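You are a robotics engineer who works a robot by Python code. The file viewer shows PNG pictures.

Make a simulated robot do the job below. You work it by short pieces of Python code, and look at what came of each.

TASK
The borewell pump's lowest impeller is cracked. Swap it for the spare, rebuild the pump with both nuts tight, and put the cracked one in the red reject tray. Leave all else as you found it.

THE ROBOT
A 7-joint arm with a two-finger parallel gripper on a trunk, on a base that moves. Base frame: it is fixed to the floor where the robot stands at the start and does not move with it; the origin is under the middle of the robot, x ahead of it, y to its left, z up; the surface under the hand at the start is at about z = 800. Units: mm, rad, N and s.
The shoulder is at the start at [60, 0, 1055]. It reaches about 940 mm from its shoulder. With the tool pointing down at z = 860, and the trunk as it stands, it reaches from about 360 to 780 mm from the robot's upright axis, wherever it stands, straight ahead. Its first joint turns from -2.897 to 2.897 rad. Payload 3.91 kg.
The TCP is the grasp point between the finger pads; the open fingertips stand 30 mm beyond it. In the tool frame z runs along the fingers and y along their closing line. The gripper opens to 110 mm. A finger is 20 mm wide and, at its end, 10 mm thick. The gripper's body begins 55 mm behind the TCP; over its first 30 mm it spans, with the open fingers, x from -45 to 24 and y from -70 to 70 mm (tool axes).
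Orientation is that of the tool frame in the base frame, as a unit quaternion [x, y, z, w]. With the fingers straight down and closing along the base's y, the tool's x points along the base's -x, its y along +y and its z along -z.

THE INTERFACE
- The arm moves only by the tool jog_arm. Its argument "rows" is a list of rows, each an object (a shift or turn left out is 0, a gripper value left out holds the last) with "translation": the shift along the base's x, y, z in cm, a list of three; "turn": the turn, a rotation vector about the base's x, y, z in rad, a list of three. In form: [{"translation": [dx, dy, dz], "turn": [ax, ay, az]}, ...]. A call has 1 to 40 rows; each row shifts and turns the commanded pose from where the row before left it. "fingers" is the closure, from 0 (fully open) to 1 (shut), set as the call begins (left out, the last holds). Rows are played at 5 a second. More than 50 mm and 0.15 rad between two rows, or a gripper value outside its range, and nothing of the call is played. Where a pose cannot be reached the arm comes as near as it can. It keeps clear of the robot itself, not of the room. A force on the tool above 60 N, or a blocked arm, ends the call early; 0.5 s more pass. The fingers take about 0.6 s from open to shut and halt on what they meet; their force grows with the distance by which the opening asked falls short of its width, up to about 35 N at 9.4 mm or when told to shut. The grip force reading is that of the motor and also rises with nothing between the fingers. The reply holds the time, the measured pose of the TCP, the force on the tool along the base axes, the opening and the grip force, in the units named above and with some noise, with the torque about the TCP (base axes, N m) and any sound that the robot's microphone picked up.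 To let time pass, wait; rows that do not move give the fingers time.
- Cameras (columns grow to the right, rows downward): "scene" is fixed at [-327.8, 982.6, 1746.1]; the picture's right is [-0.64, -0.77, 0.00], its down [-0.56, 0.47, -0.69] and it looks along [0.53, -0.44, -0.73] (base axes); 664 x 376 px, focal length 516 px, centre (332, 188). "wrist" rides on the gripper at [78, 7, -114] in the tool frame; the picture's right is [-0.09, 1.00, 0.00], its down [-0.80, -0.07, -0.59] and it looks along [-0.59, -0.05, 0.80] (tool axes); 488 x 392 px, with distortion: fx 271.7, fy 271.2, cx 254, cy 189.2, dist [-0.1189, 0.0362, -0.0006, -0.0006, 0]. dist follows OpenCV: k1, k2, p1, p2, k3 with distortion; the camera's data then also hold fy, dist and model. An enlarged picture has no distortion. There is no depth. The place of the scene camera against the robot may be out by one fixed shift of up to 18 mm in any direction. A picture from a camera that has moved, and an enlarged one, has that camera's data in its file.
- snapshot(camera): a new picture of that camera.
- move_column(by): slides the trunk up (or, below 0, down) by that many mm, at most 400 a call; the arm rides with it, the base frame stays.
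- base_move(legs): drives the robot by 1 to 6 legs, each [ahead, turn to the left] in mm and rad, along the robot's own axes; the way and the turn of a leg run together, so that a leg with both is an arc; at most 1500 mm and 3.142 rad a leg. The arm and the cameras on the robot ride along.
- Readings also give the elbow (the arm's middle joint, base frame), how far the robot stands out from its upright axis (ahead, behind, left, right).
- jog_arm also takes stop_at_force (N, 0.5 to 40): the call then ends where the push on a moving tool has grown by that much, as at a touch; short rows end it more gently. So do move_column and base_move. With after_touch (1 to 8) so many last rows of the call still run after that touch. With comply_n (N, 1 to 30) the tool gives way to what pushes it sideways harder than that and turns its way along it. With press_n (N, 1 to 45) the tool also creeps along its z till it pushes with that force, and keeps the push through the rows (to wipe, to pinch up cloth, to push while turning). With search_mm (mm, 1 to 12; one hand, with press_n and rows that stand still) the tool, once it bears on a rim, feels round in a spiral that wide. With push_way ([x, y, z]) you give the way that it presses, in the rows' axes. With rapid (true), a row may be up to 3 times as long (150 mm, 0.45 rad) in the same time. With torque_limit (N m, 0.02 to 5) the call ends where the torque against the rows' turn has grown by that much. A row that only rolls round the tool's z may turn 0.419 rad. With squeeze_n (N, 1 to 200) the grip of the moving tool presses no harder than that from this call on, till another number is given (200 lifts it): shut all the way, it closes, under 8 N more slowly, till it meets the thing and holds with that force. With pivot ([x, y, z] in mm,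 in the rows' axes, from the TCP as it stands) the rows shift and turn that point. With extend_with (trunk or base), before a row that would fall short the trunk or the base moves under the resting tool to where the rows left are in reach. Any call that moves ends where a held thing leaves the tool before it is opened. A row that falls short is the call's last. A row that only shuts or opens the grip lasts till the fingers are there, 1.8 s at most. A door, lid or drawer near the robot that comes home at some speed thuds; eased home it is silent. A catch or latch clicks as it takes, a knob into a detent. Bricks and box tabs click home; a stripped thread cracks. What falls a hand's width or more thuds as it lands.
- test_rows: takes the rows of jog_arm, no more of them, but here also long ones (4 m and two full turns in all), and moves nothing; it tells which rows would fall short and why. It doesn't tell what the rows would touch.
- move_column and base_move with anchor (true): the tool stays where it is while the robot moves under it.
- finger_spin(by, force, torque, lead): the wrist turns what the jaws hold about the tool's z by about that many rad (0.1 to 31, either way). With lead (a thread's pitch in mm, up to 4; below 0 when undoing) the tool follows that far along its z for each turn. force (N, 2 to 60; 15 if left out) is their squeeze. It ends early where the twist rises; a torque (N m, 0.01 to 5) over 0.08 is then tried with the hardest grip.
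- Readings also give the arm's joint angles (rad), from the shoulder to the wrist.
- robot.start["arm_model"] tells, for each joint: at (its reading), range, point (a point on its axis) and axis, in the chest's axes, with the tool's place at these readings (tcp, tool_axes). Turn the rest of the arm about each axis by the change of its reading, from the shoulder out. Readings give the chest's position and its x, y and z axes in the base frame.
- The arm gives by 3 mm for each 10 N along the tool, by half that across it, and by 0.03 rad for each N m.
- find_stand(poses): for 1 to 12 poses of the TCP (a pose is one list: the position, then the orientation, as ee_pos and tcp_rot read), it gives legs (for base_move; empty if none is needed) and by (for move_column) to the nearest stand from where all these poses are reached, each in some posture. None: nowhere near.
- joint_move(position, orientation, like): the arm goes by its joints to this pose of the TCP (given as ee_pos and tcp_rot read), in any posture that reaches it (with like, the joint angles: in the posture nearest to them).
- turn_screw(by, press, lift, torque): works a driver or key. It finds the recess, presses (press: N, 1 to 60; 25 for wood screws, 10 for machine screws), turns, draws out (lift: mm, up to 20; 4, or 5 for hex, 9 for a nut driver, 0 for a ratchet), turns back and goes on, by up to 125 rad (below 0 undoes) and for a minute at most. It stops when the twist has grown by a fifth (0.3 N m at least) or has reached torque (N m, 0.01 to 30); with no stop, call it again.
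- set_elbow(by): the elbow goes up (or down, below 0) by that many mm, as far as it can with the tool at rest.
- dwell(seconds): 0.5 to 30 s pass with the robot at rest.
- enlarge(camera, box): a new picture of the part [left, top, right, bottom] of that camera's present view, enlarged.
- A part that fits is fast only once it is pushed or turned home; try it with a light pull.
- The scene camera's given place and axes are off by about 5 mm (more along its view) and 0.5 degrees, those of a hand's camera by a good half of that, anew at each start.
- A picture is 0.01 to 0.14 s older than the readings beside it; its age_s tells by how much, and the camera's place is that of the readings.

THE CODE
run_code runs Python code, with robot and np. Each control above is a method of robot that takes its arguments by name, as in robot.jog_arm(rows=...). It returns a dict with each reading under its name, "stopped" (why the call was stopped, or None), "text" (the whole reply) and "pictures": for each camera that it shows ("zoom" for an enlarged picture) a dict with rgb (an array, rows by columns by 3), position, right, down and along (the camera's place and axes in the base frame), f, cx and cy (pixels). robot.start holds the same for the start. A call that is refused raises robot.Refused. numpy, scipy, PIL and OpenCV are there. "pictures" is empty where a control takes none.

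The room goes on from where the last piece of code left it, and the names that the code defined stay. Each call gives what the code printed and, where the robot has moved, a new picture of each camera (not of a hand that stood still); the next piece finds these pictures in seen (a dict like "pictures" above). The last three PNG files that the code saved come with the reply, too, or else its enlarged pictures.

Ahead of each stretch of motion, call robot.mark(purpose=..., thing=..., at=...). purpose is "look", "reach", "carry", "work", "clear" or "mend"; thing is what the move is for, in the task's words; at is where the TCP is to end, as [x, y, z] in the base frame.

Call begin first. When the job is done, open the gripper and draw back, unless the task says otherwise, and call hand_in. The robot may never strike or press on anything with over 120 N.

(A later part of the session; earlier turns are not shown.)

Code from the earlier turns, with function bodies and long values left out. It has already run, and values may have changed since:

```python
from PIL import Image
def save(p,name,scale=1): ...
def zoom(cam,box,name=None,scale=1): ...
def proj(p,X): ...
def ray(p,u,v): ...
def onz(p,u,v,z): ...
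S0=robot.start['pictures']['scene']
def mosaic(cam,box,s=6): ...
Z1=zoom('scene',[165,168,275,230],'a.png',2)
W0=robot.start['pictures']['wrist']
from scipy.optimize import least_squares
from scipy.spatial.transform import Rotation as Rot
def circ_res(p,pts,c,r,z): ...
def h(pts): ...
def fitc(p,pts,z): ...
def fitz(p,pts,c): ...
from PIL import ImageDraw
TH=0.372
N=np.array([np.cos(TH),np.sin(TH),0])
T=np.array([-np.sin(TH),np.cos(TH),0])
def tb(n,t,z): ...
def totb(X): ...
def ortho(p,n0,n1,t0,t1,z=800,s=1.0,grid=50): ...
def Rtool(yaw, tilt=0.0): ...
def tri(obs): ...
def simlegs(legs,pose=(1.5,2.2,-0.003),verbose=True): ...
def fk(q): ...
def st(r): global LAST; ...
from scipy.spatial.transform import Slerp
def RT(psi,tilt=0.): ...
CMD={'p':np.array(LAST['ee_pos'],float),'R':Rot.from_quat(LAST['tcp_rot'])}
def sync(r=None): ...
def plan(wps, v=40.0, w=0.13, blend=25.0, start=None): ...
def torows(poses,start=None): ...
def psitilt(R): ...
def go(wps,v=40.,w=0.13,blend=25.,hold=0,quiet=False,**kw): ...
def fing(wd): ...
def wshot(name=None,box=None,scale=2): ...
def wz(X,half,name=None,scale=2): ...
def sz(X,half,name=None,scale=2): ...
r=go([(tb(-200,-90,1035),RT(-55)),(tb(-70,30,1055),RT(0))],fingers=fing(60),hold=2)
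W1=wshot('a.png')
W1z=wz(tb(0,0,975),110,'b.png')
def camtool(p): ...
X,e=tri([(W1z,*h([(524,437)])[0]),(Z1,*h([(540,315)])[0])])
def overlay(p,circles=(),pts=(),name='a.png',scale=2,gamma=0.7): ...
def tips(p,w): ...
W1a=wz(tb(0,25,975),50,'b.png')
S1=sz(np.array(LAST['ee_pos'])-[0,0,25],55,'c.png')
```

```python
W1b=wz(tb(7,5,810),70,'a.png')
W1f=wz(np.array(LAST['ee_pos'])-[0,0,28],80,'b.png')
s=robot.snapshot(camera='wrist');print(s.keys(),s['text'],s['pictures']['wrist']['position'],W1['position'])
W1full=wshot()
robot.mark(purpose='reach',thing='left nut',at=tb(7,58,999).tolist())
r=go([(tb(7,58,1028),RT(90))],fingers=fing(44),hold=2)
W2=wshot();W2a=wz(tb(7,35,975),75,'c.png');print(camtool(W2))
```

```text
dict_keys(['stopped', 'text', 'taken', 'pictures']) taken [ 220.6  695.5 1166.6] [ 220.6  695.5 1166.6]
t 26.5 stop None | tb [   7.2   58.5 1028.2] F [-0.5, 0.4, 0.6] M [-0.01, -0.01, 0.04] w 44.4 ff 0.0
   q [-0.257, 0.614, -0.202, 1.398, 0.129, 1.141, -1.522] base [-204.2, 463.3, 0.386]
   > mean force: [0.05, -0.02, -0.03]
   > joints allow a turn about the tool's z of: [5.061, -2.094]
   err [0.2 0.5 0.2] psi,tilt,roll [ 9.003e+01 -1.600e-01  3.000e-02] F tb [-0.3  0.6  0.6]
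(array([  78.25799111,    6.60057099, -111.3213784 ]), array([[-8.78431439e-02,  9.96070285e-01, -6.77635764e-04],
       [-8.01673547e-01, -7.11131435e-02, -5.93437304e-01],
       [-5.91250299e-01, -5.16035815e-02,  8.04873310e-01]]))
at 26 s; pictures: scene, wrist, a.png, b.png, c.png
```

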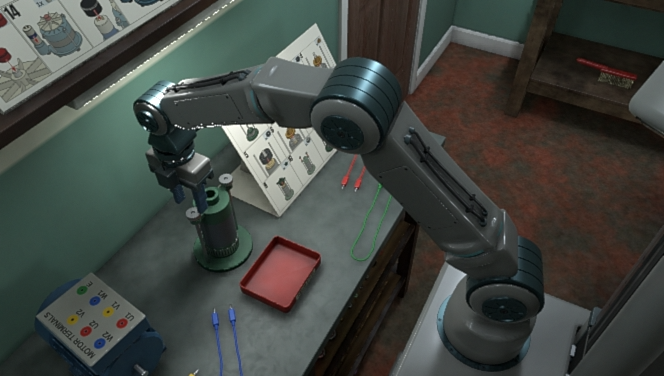

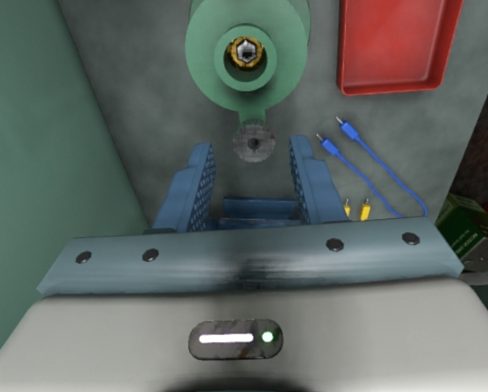

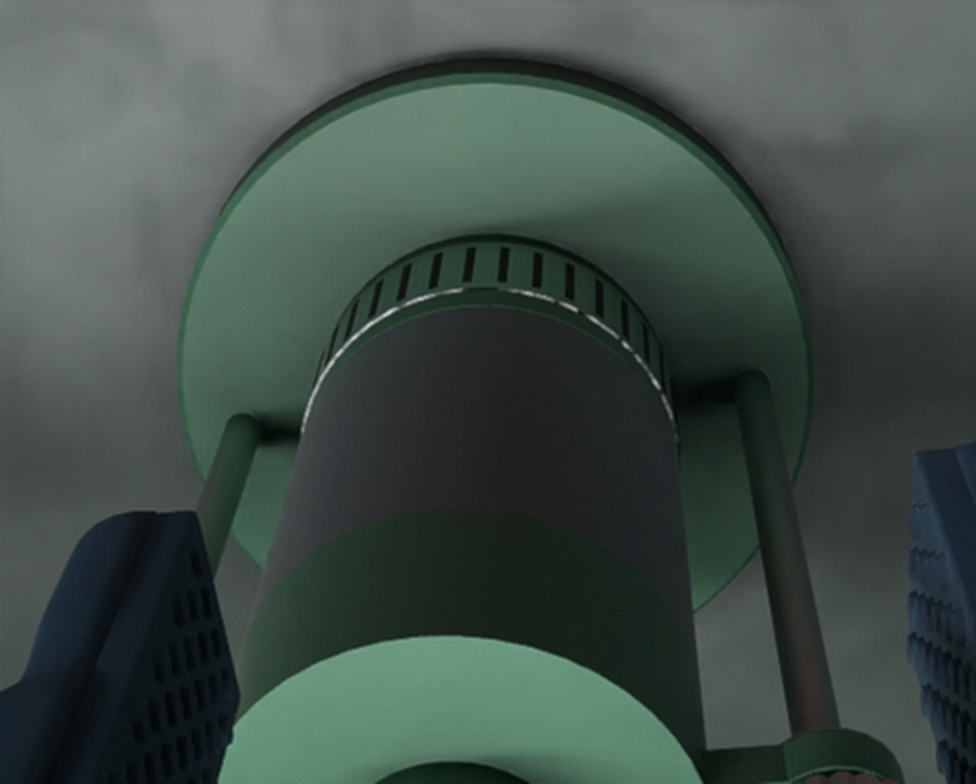

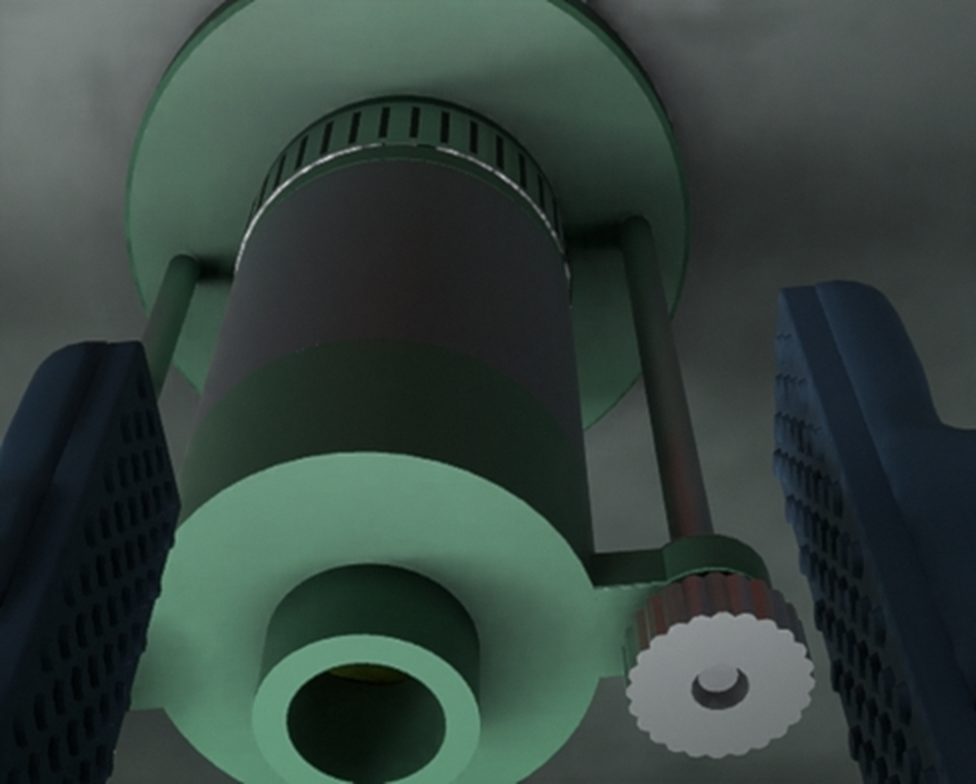

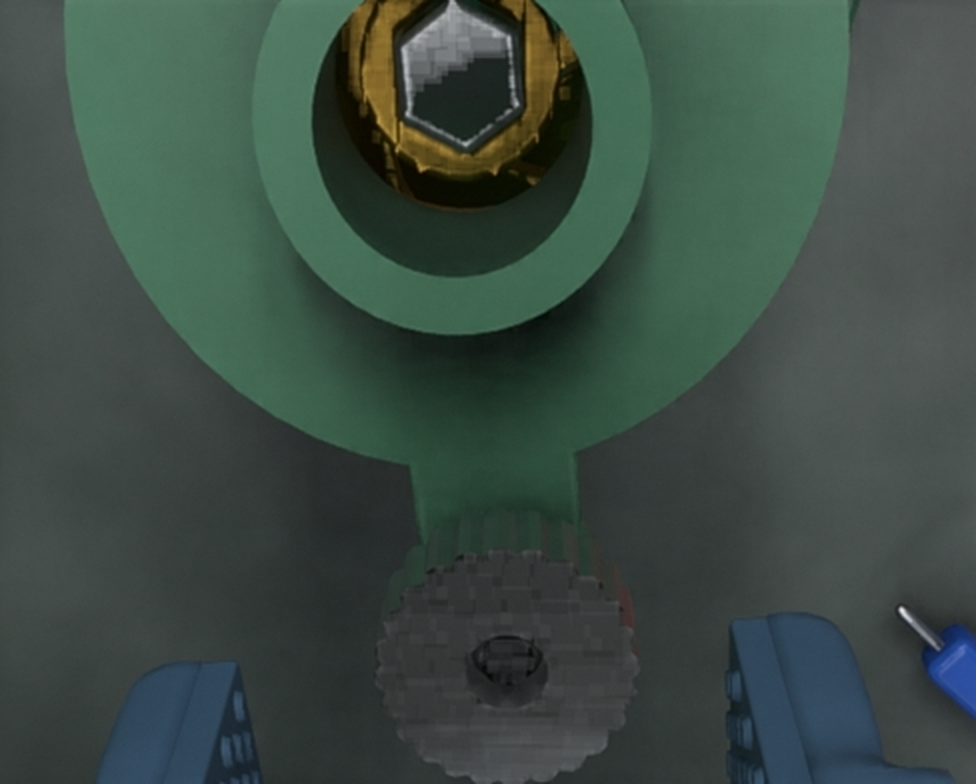

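```python
from scipy.ndimage import map_coordinates,gaussian_filter
W2b=wz(tb(7,5,970),80,'b.png')
W2c=wz(tb(7,58,985),65,'c.png')
CAL=np.zeros(6)   # wrist camera correction in its own axes: shift, rotation
def fix(p,c=None):
    c=CAL if c is None else c
    A=np.array([p['right'],p['down'],p['along']]).T
    U,_,V=np.linalg.svd(A);A=U@V
    q=dict(p);q['position']=p['position']+A@c[:3];B=A@Rot.from_rotvec(c[3:]).as_matrix()
    q['right'],q['down'],q['along']=B.T;return q
def edges(p,c,r,a0=0,a1=360,win=8,n=72,thr=2.0,sig=0.8):
    img=gaussian_filter(p['rgb'].astype(float),(sig,sig,0));H,W=img.shape[:2];out=[]
    for a in np.radians(np.linspace(a0,a1,n,endpoint=False))+TH:
        e=np.array([np.cos(a),np.sin(a),0]);tn=np.array([-e[1],e[0],0]);X=c+r*e
        u=proj(p,X);tt=proj(p,X+0.1*tn)-u;tt/=np.linalg.norm(tt);nn=np.array([tt[1],-tt[0]])
        s=np.arange(-win,win+.01,.25);pts=u+s[:,None]*nn
        if pts.min()<2 or pts[:,0].max()>W-3 or pts[:,1].max()>H-3: continue
        pr=np.stack([sum(map_coordinates(img[...,k],[pts[:,1]+o*tt[1],pts[:,0]+o*tt[0]],order=1) for o in(-1,0,1))/3 for k in range(3)],1)
        g=np.linalg.norm(pr[4:]-pr[:-4],axis=1);i=g.argmax()
        if g[i]<thr or i<2 or i>len(g)-3: continue
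        lo=max(i-3,0);w=np.maximum(g[lo:i+4]-g[i]*.5,0);sm=(s[2:-2][lo:i+4]*w).sum()/w.sum()
        out.append(u+sm*nn)
    return np.array(out)
def backz(p,uv,z):
    d=p['along']+((uv[:,0]-p['cx'])/p['f'])[:,None]*p['right']+((uv[:,1]-p['cy'])/p.get('fy',p['f']))[:,None]*p['down']
    return p['position']+d*((z-p['position'][2])/d[:,2])[:,None]
def cfit(p,c,r,a0=0,a1=360,wins=(12,6,3),fixr=False,**kw):
    c=np.array(c,float)
    for w in wins:
        uv=edges(p,c,r,a0,a1,w,**kw);P=backz(p,uv,c[2])[:,:2]
        s=least_squares(lambda x:np.hypot(*(P-x[:2]).T)-(r if fixr else x[2]),[*c[:2],r],loss='cauchy',f_scale=0.15)
        c[:2]=s.x[:2];r=r if fixr else s.x[2]
    good=np.abs(s.fun)<0.3
    return c,r,uv[good],(int(good.sum()),len(good))
OBS=[]
def add(name,p,c,r,a0=0,a1=360,**kw):
    c,r,uv,g=cfit(p,c,r,a0,a1,**kw);print(name,totb(c).round(2),round(r,2),g);OBS.append((name,p,uv));return c,r
L=[]
L.append(add('out',W1a,tb(7.3,5.1,982),17,30,330));L.append(add('outin',W1a,tb(7.3,5.1,982),11.8));L.append(add('head',W1z,tb(7.3,5.1,964),36.2));L.append(add('hole',W1a,tb(7.5,58,979),4,wins=(6,3)));L.append(add('nut',W1z,tb(7.5,58,979),13.7,wins=(4,3)))
L.append(add('platebot',W1b,tb(8,7,800),65,130,230,wins=(5,3),fixr=True))
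L.append(add('plate',W1b,tb(8,7,811),65,60,300,wins=(8,3)))
c=onz(W2a,*h([(453,130)])[0],982);print(totb(c))
L2=[add('out',W2b,c,17),add('outin',W2b,c,11.8),add('head',W2b,np.r_[c[:2],964],36.2)]
c=onz(W2a,*h([(507,671)])[0],979);print(totb(c))
L2+=[add('hole',W2c,c,4,wins=(4,3)),add('nut',W2c,c,13.7,wins=(4,3))]
overlay(W2b,L2,name='b.png');overlay(W2c,L2,tips(W2c,44.4),name='c.png');overlay(W1z,L,name='a.png')
```

```text
out [  7.73   5.03 982.  ] 17.05 (72, 72)
outin [  7.76   5.02 982.  ] 11.95 (72, 72)
head [  7.5   5.  964. ] 36.62 (59, 63)
hole [  7.69  58.25 979.  ] 4.32 (72, 72)
nut [  7.63  58.16 979.  ] 13.9 (60, 72)
platebot [  8.48   5.69 800.  ] 65 (48, 66)
plate [  7.25   5.21 811.  ] 64.79 (63, 67)
[  7.66586583   8.61117011 982.        ]
out [  7.75   8.67 982.  ] 17.04 (72, 72)
outin [  7.76   8.66 982.  ] 11.98 (71, 71)
head [  7.72   8.55 964.  ] 36.55 (51, 52)
[  7.67995217  61.54920777 979.        ]
hole [  7.69  61.62 979.  ] 4.28 (59, 62)
nut [  7.7   61.69 979.  ] 13.93 (45, 52)
at 26 s; pictures: b.png, c.png, a.png
```

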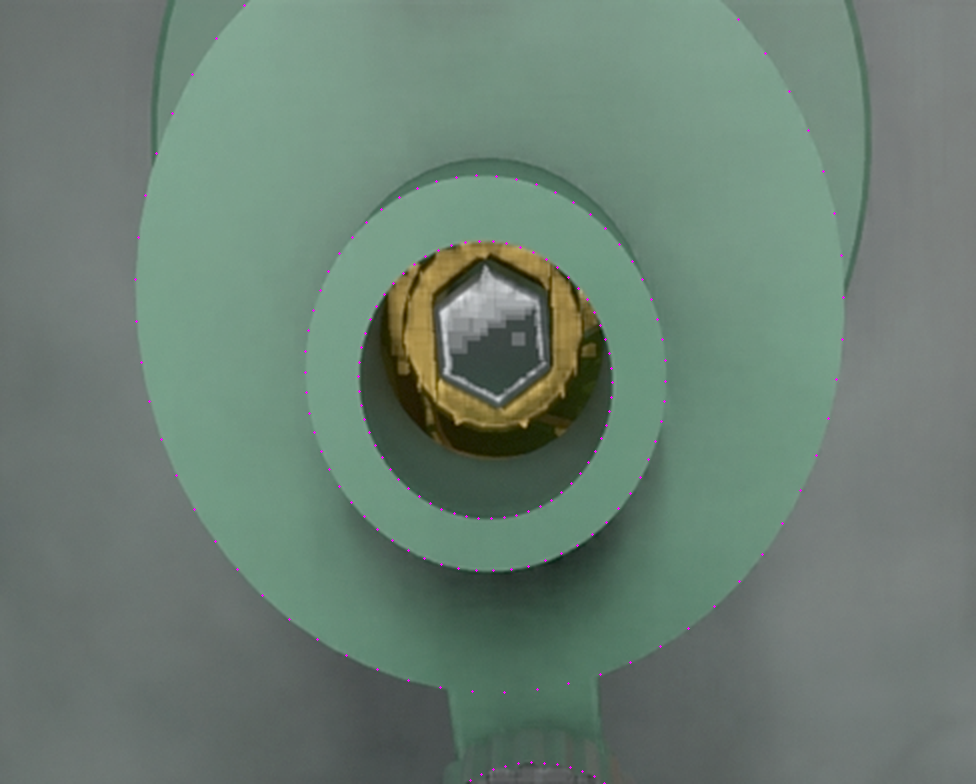

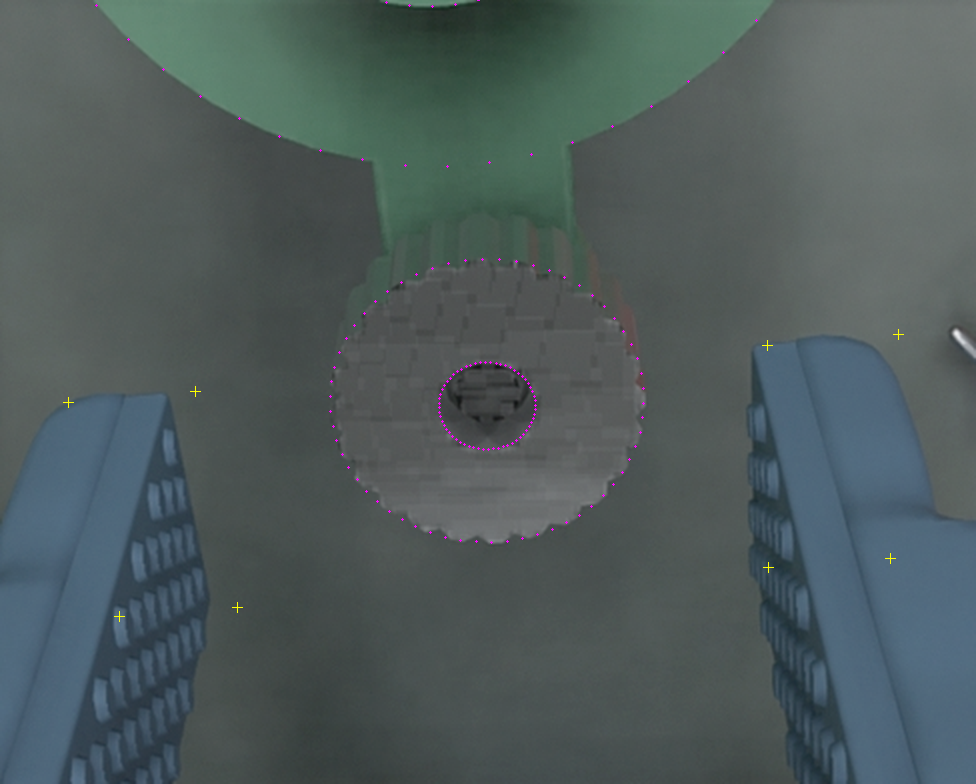

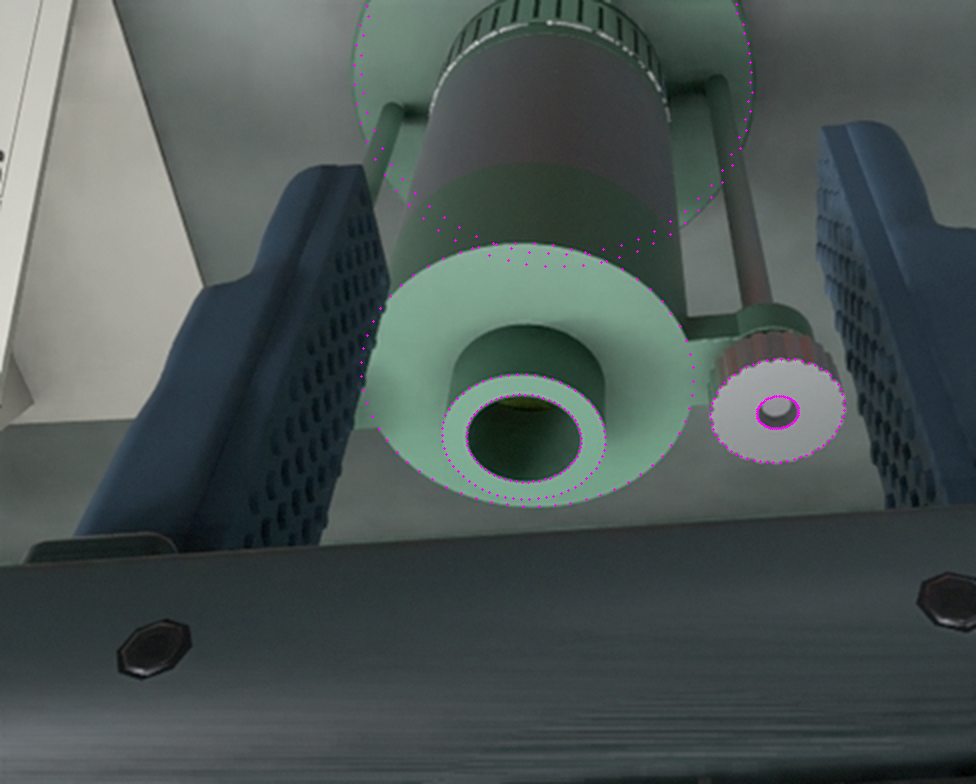

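```python
CT=[camtool(W1),camtool(W2)]
p=dict(W0);p['tcp']=np.array(robot.start['ee_pos']);p['R']=Rot.from_quat(robot.start['tcp_rot']);CT.append(camtool(p))
def mount():
    c=np.mean([a for a,b in CT],0);A=np.mean([b for a,b in CT],0);U,_,V=np.linalg.svd(A);return c,U@V
def hand(log=True):
    p=robot.snapshot(camera='wrist')['pictures']['wrist'];p=dict(p)
    if log and LAST.get('logged') is None:
        p['tcp']=np.array(LAST['ee_pos']);p['R']=Rot.from_quat(LAST['tcp_rot']);CT.append(camtool(p));LAST['logged']=True
    c,A=mount();B=np.array([p['right'],p['down'],p['along']]);R=Rot.from_matrix(B.T@A)
    return p['position']-R.apply(c),R
def hp():
    X,R=hand();print('   hand',totb(X).round(2),psitilt(R),'minus cmd',(totb(X)-totb(CMD['p'])).round(2));return X,R
hp()
CAL[:3]=mount()[1]@np.array([1.82,1.82,-3.3])
robot.mark(purpose='reach',thing='left nut',at=tb(5.9,59.9,1000.5).tolist())
r=go([(tb(5.9,59.9,1000.5),RT(90))],v=15,hold=2)
hp()
S2=sz(tb(0,53,975),40,'a.png')
W3=wz(tb(6,60,975),70,'b.png')
print(totb(cfit(fix(W3),tb(5.9,59.9,982.3),4.3,wins=(5,3))[0]))
```

```text
hand [   7.07   58.   1027.53] [ 9.004e+01 -8.000e-02  2.000e-02] minus cmd [ 0.07  0.   -0.47]
t 28.0 stop None | tb [  6.4  58.8 999.6] F [-0.4, 0.4, 0.6] M [-0.06, 0.0, 0.0] w 44.4 ff 0.2
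   q [-0.255, 0.639, -0.194, 1.438, 0.133, 1.075, -1.52] base [-204.2, 463.3, 0.386]
   > mean force: [0.17, 0.35, 0.27]
   > joints allow a turn about the tool's z of: [5.061, -2.269]
   err [ 0.5 -1.1 -0.9] psi,tilt,roll [ 8.997e+01 -9.000e-02 -6.000e-02] F tb [-0.2  0.5  0.6]
   hand [  6.6   59.3  999.66] [ 8.997e+01 -1.700e-01 -5.000e-02] minus cmd [ 0.7  -0.6  -0.84]
[  6.63797896  60.03409941 982.3       ]
at 28 s; pictures: scene, wrist, a.png, b.png
```

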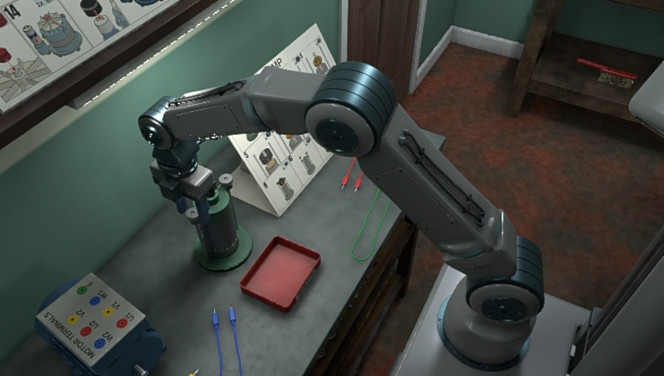

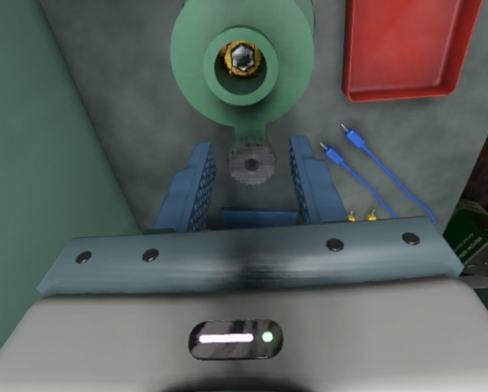

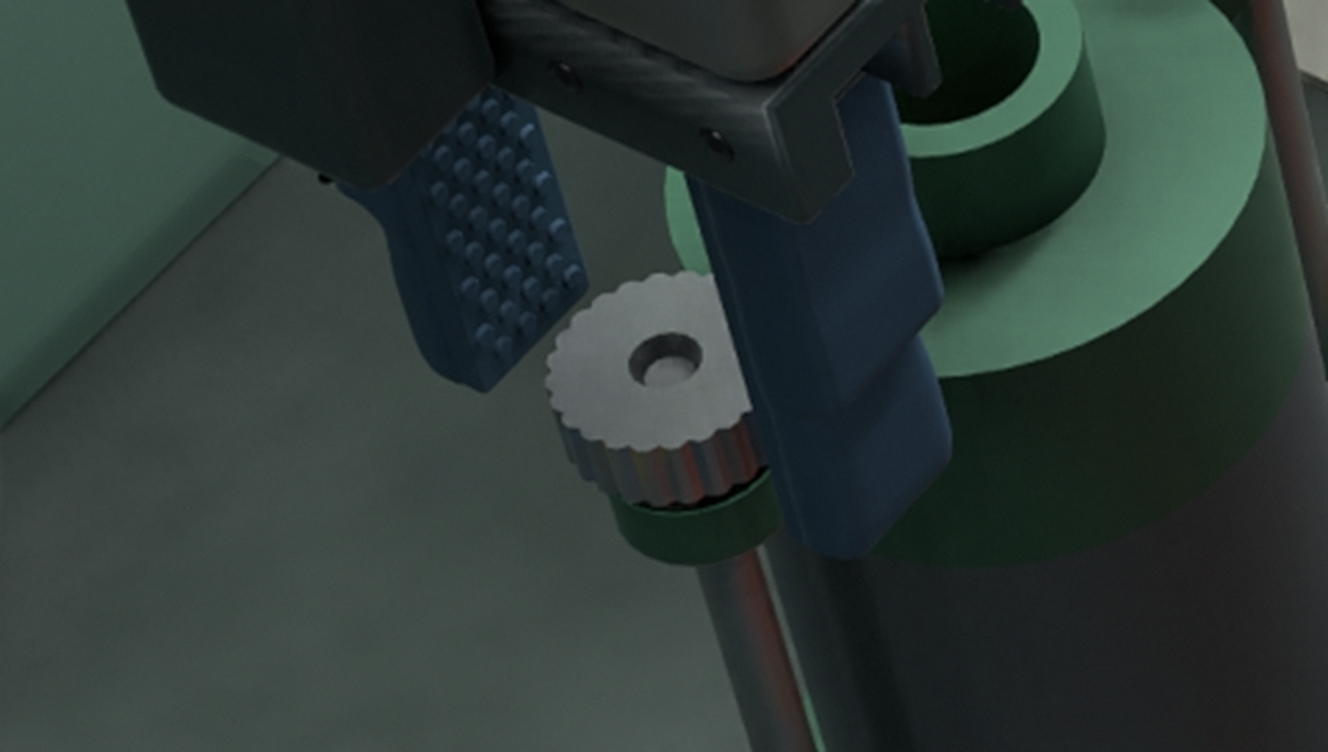

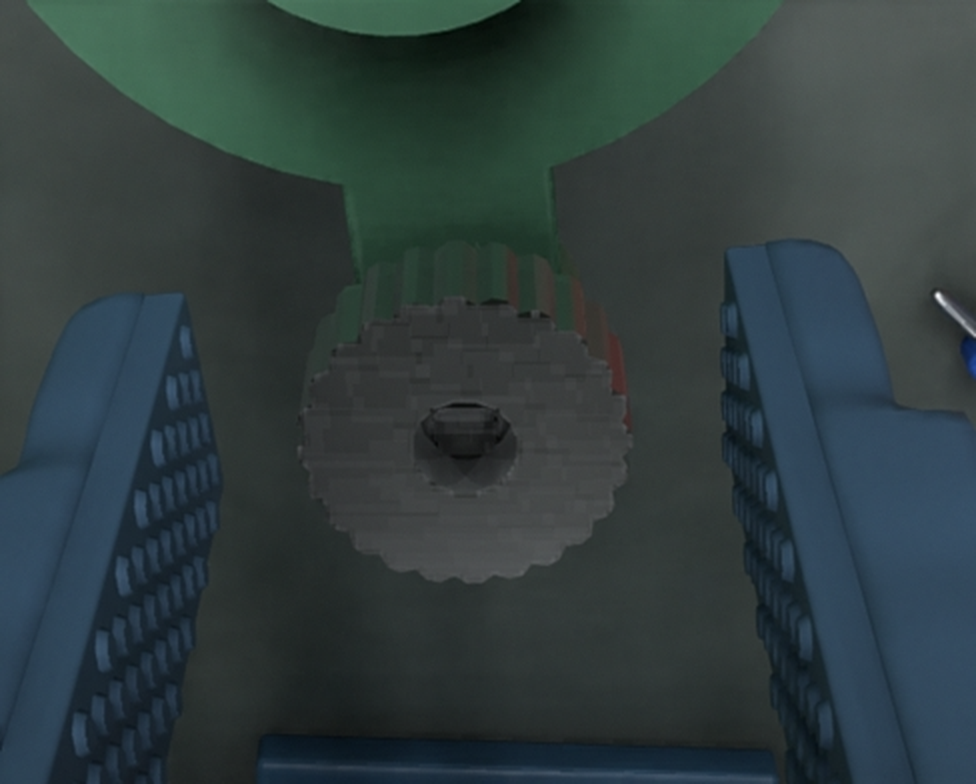

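```python
robot.mark(purpose='work',thing='left nut',at=tb(5.9,59.9,1002).tolist())
r=st(robot.finger_spin(by=-6.28,force=20,torque=1.0,lead=-1.25))
hp()
S3=sz(tb(0,53,975),40,'a.png')
W4=wz(tb(6,60,975),70,'b.png')
```

```text
t 60.0 stop None | tb [   6.2   60.6 1001.4] F [0.4, -0.4, 0.2] M [-0.02, -0.03, 0.02] w 42.1 ff 0.1
   q [0.051, 0.653, 0.283, 1.431, -0.192, 1.091, -1.293] base [-204.2, 463.3, 0.386]
   > mean force: [0.03, -0.06, 0.08]
   > fingers rolled: -6.283
   > strokes: 4
   hand [   6.64   59.54 1001.53] [90.25  0.   -0.28] minus cmd [ 0.74 -0.36  1.03]
at 60 s; pictures: scene, wrist, a.png, b.png
```

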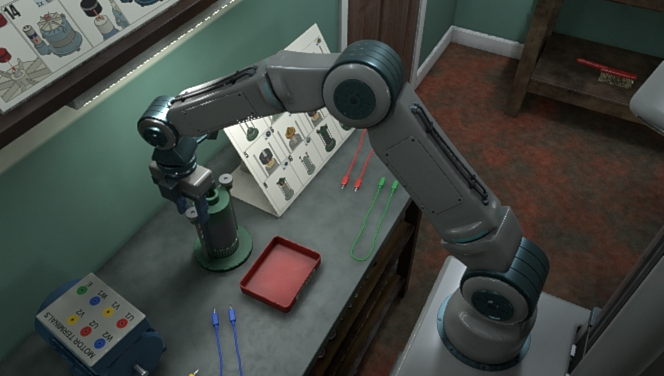

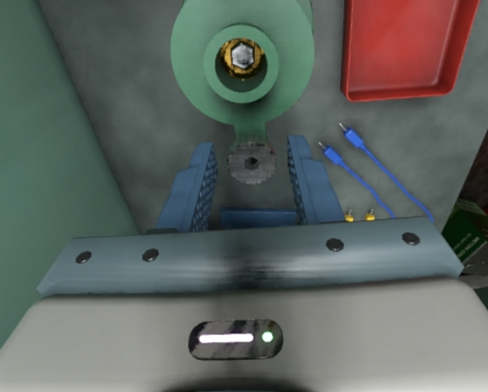

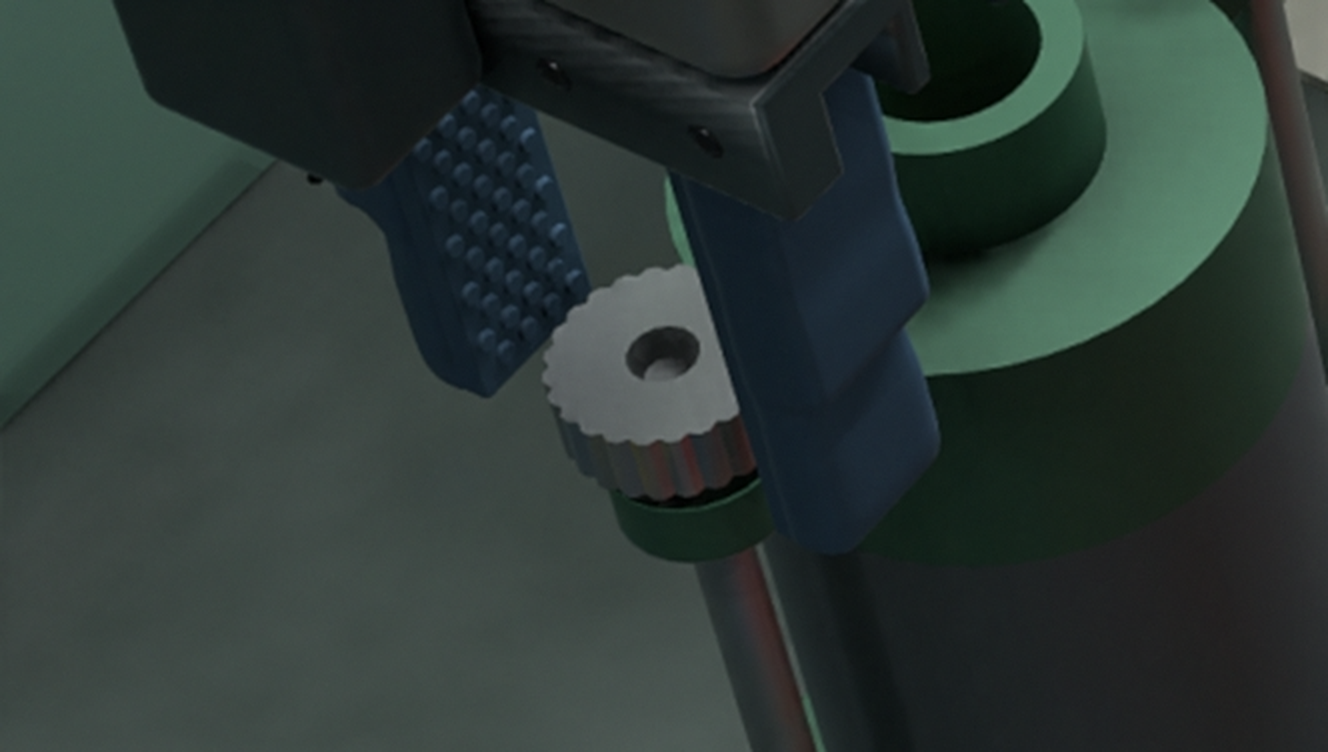

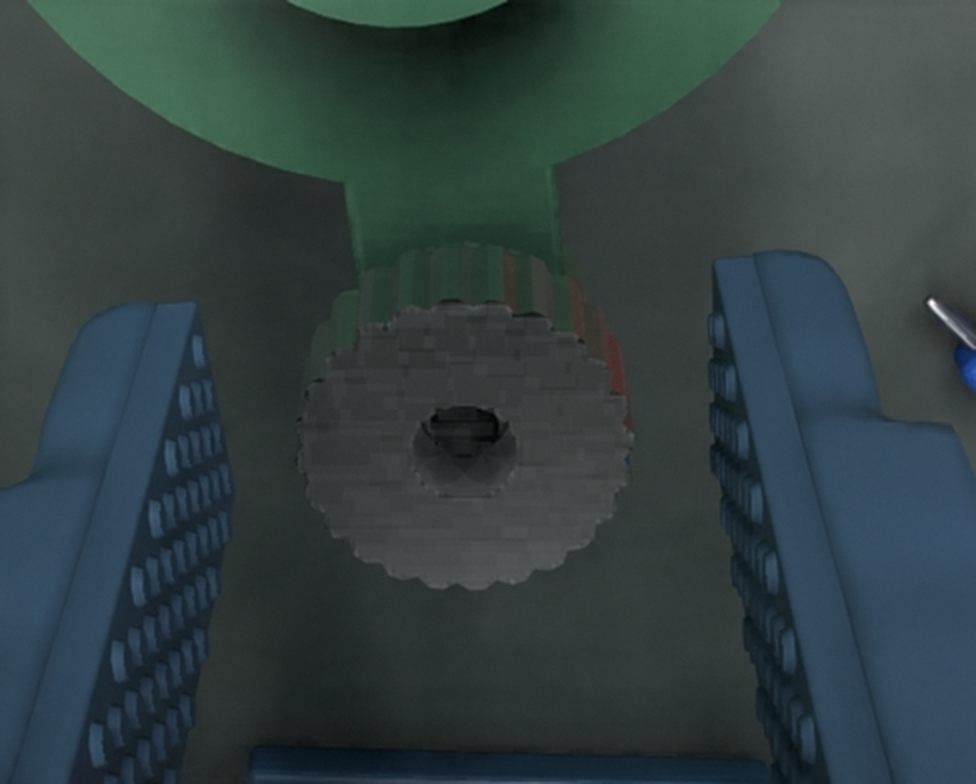

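```python
import time
t0=time.time()
robot.mark(purpose='work',thing='left nut',at=tb(5.9,59.9,1008).tolist())
r=st(robot.finger_spin(by=-31,force=15,torque=1.0,lead=-1.25))
print(time.time()-t0)
hp()
S3=sz(tb(0,53,980),40,'a.png')
W4=wz(tb(6,60,982),70,'b.png')
```

```text
t 131.5 stop None | tb [   5.    61.2 1003.5] F [0.1, 0.4, -0.5] M [0.0, 0.03, 0.01] w 42.0 ff 0.0
   q [0.333, 0.756, 0.768, 1.429, -0.552, 1.183, -2.978] base [-204.2, 463.3, 0.386]
   > mean force: [0.15, -0.14, 0.05]
   > fingers rolled: -17.628
   > strokes: 7
85.62487554550171
   hand [   6.15   59.87 1004.68] [-159.21   -0.42   -0.53] minus cmd [ 0.25 -0.03  4.18]
at 132 s; pictures: scene, wrist, a.png, b.png
```

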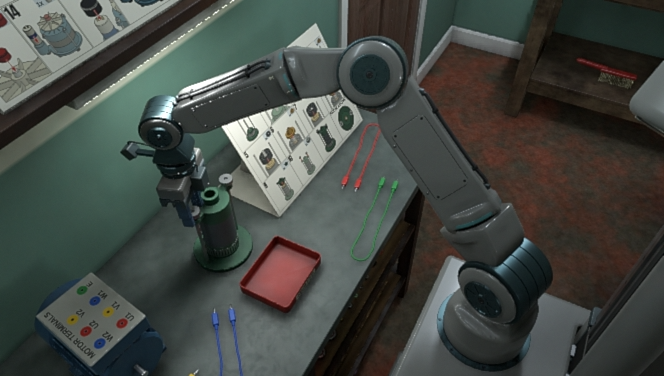

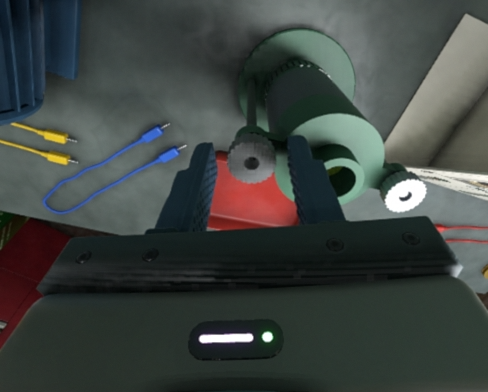

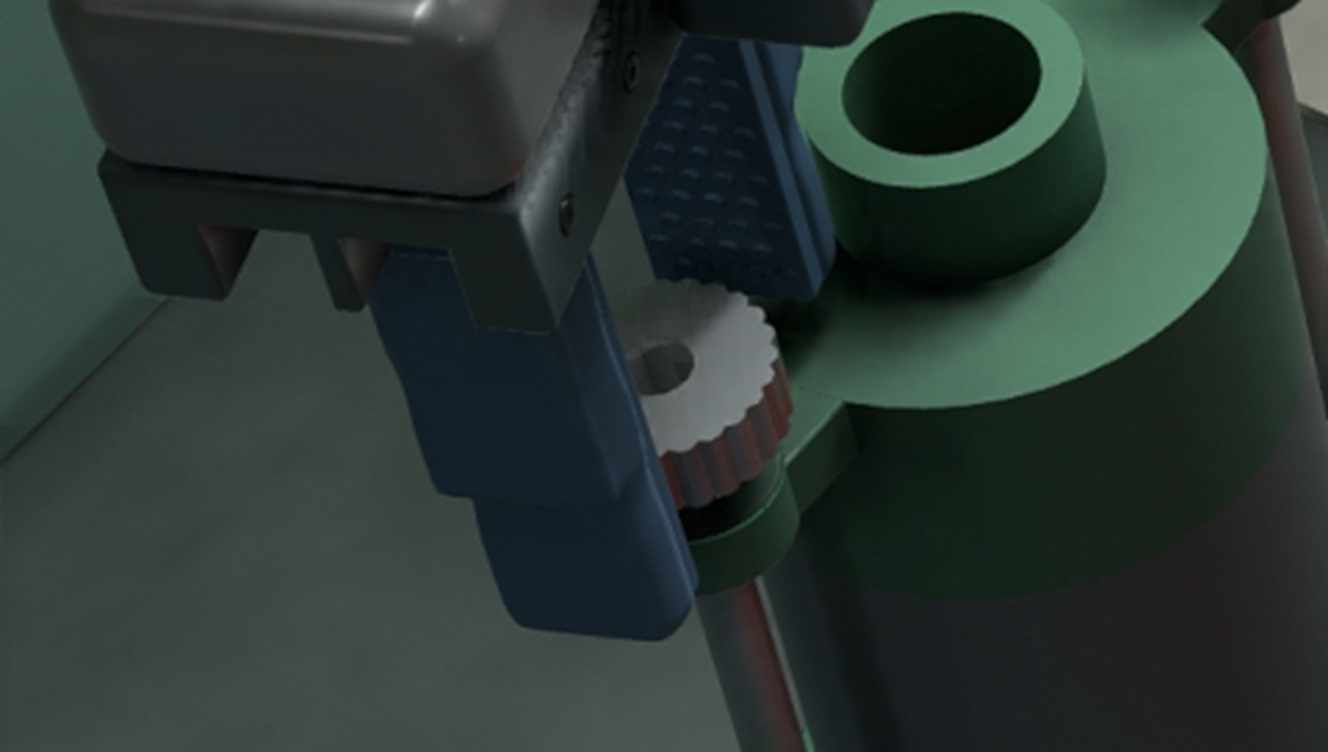

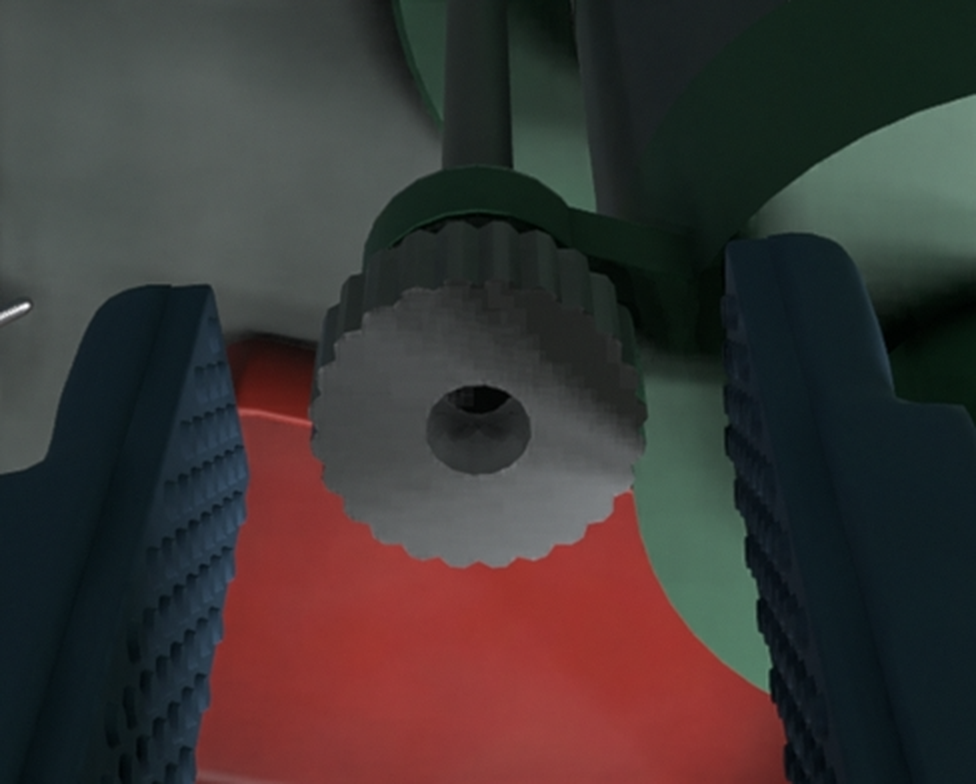

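```python
print(LAST['text'])
robot.mark(purpose='work',thing='left nut',at=tb(5.9,59.9,1008).tolist())
r=st(robot.finger_spin(by=-25,force=15,torque=1.0,lead=-1.25))
hp()
S3=sz(tb(0,53,980),40,'a.png')
W4=wz(tb(6,60,985),70,'b.png')
```

```text
t: 131.5
ee_pos: [353.7, 774.4, 1003.5]
tcp_rot: [0.933, 0.359, -0.002, 0.005]
ft_force: [0.1, 0.4, -0.5]
mean force: [0.15, -0.14, 0.05]
ft_torque: [0.0, 0.03, 0.01]
gripper_width: 42.0
finger_force: 0.0
joint angles: [0.333, 0.756, 0.768, 1.429, -0.552, 1.183, -2.978]
elbow: [128.3, 528.4, 1315.2]
trunk travel left (down, up): [-501.0, 109.0]
robot x, y, heading: [-204.2, 463.3, 0.386]
stands out: [737.0, 254.0, 278.0, 258.0]
chest position: [-205.6, 463.8, 1056.0]
chest axes: [[0.9263, 0.3768, -0.0001], [-0.3768, 0.9263, -0.0001], [0.0, 0.0001, 1.0]]
fingers rolled: -17.628
strokes: 7
t 184.0 stop it has come off its thread and is still held | tb [   5.8   62.  1012. ] F [0.7, 0.0, -0.5] M [0.0, -0.03, 0.0] w 26.7 ff 35.2
   q [0.307, 0.728, 0.723, 1.428, -0.513, 1.173, -2.824] base [-204.2, 463.3, 0.386]
   > fingers rolled: -9.25
   > strokes: 6
   > stopped: it has come off its thread and is still held
   hand [   7.16   61.85 1010.78] [-169.49    0.21   -0.79] minus cmd [ 1.26  1.95 10.28]
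at 184 s; pictures: scene, wrist, a.png, b.png
```

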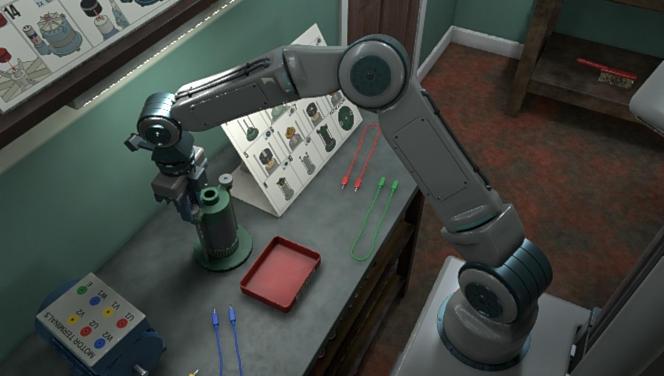

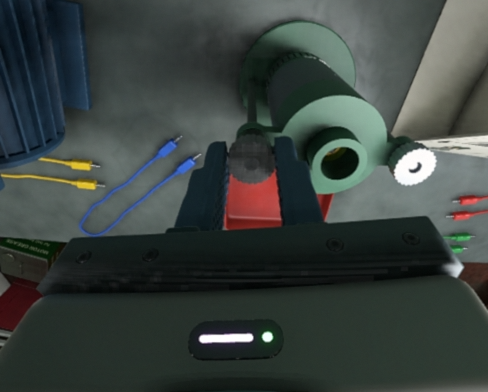

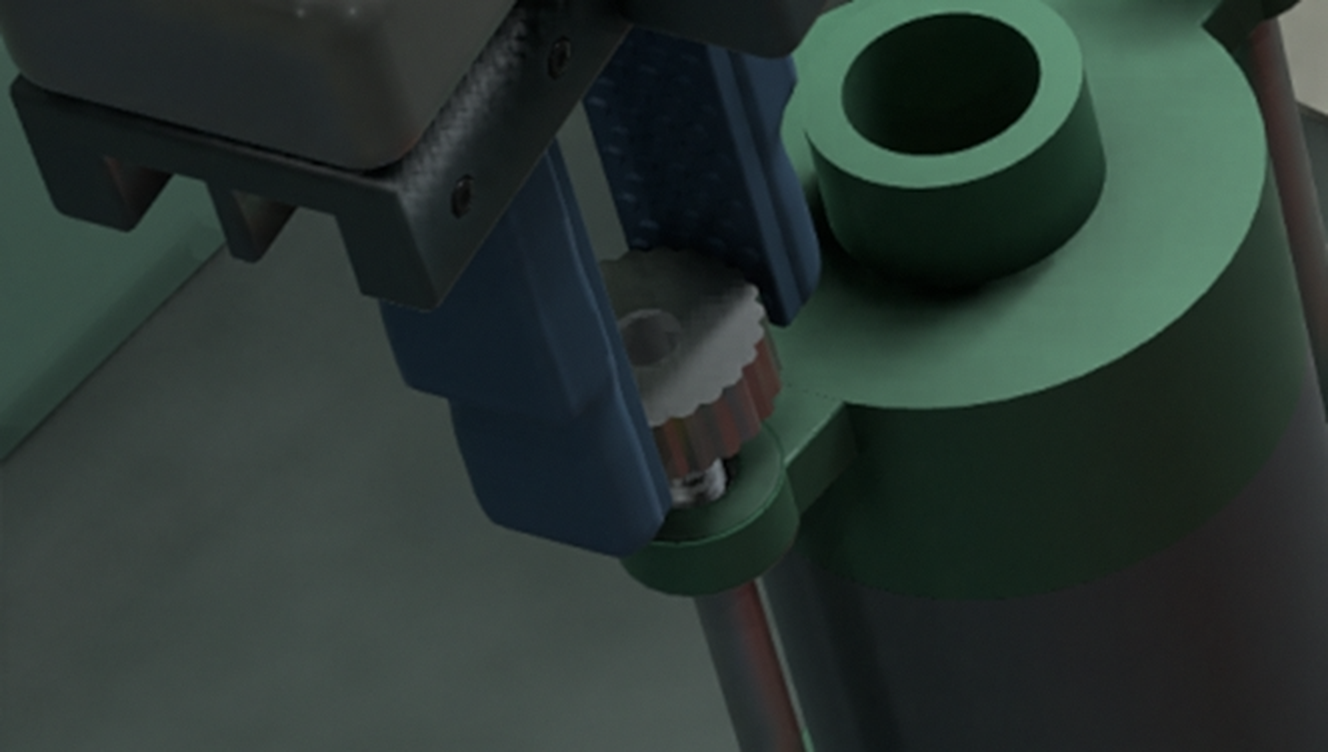

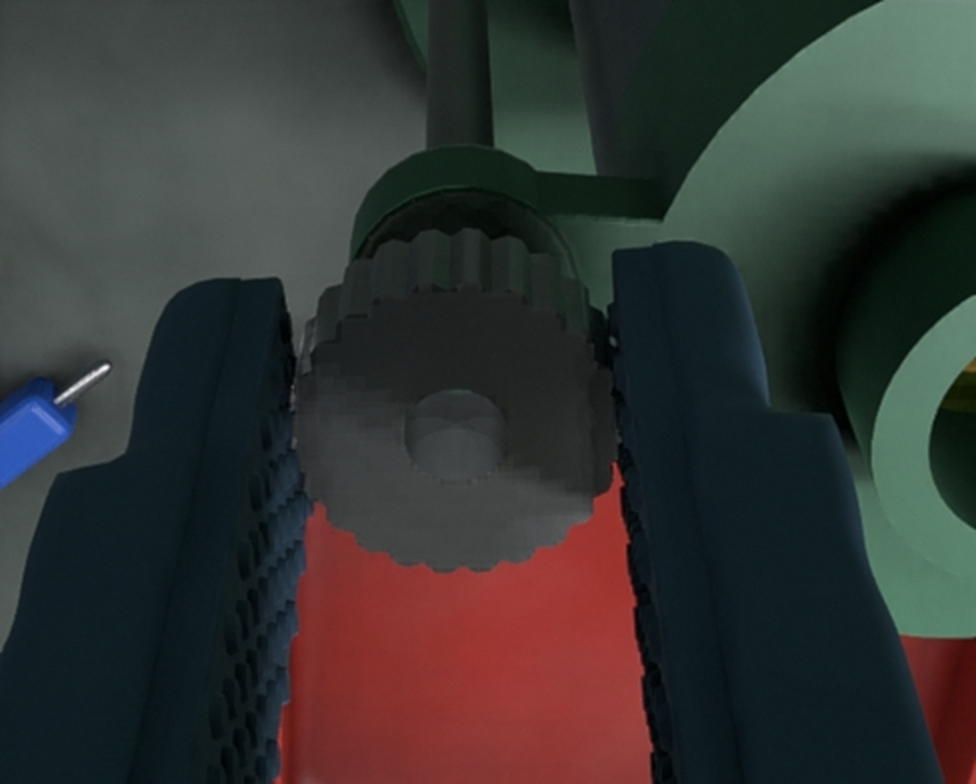

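```python
RES=[]
def sync(r=None):
    r=r or LAST; X,R=hand(); R2=Rot.from_quat(r['tcp_rot'])
    CMD['p']=(np.array(r['ee_pos'],float)+X)/2;CMD['R']=Rot.concatenate([R,R2]).mean();RES.clear();RES.append(np.zeros(6))
def refine():
    # fold a free-air reading into the estimate of the commanded pose
    X,R=hand();R=Rot.concatenate([R,Rot.from_quat(LAST['tcp_rot'])]).mean()
    e=np.r_[(np.array(LAST['ee_pos'])+X)/2-CMD['p'],(R*CMD['R'].inv()).as_rotvec()]
    RES.append(e);k=1/min(len(RES),8)
    CMD['p']=CMD['p']+k*e[:3];CMD['R']=Rot.from_rotvec(k*e[3:])*CMD['R']
    print('   cmd now',totb(CMD['p']).round(2),psitilt(CMD['R']),'n',len(RES))
sync()
ortho(fix(W1full),-200,200,-200,350,z=803,s=2).save('a.png')
p0=totb(CMD['p'])
robot.mark(purpose='carry',thing='left nut',at=tb(20,165,836).tolist())
r=go([(tb(p0[0],p0[1],1035),RT(190)),(tb(20,165,1020),RT(178)),(tb(20,165,846),RT(170))],v=35,blend=18,hold=1)
refine()
r=go([(tb(20,165,828),RT(170))],v=2.5,stop_at_force=2.5)
hp()
sz(tb(14,158,815),50,'b.png');
```

```text
t 186.7 stop None | tb [ 20.6 163.9 845. ] F [-0.1, 0.2, -0.8] M [0.0, -0.01, 0.03] w 26.7 ff 34.8
   q [0.019, 1.011, 0.541, 1.344, -0.567, 0.944, -2.304] base [-204.2, 463.3, 0.386]
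   > joints allow a turn about the tool's z of: [6.283, -0.873]
   err [ 0.6 -1.1 -1. ] psi,tilt,roll [ 1.6994e+02 -1.3000e-01 -1.0000e-01] F tb [-0.   0.2 -0.8]
   cmd now [ 20.57 164.28 845.84] [ 1.6999e+02 -8.0000e-02 -4.0000e-02] n 2
t 188.7 stop stopped in row 8: the force on the tool changed by as much as was asked; the commanded pose now lies on the row's line, as far along as the tool got | tb [ 20.3 165.  834. ] F [-0.2, -0.4, 0.8] M [0.0, -0.02, -0.02] w 26.7 ff 34.3
   q [0.012, 1.03, 0.534, 1.342, -0.574, 0.929, -2.297] base [-204.2, 463.3, 0.386]
   > joints allow a turn about the tool's z of: [6.283, -0.873]
   > stopped in row 8: the force on the tool changed by as much as was asked; the commanded pose now lies on the row's line, as far along as the tool got
   err [-0.4  0.  -0.1] psi,tilt,roll [ 1.6994e+02 -1.3000e-01 -1.0000e-01] F tb [-0.3 -0.3  0.8]
   hand [ 21.04 164.98 834.23] [ 1.6994e+02 -1.3000e-01 -6.0000e-02] minus cmd [ 0.39 -0.02  0.12]
at 189 s; pictures: scene, wrist, a.png, b.png
```

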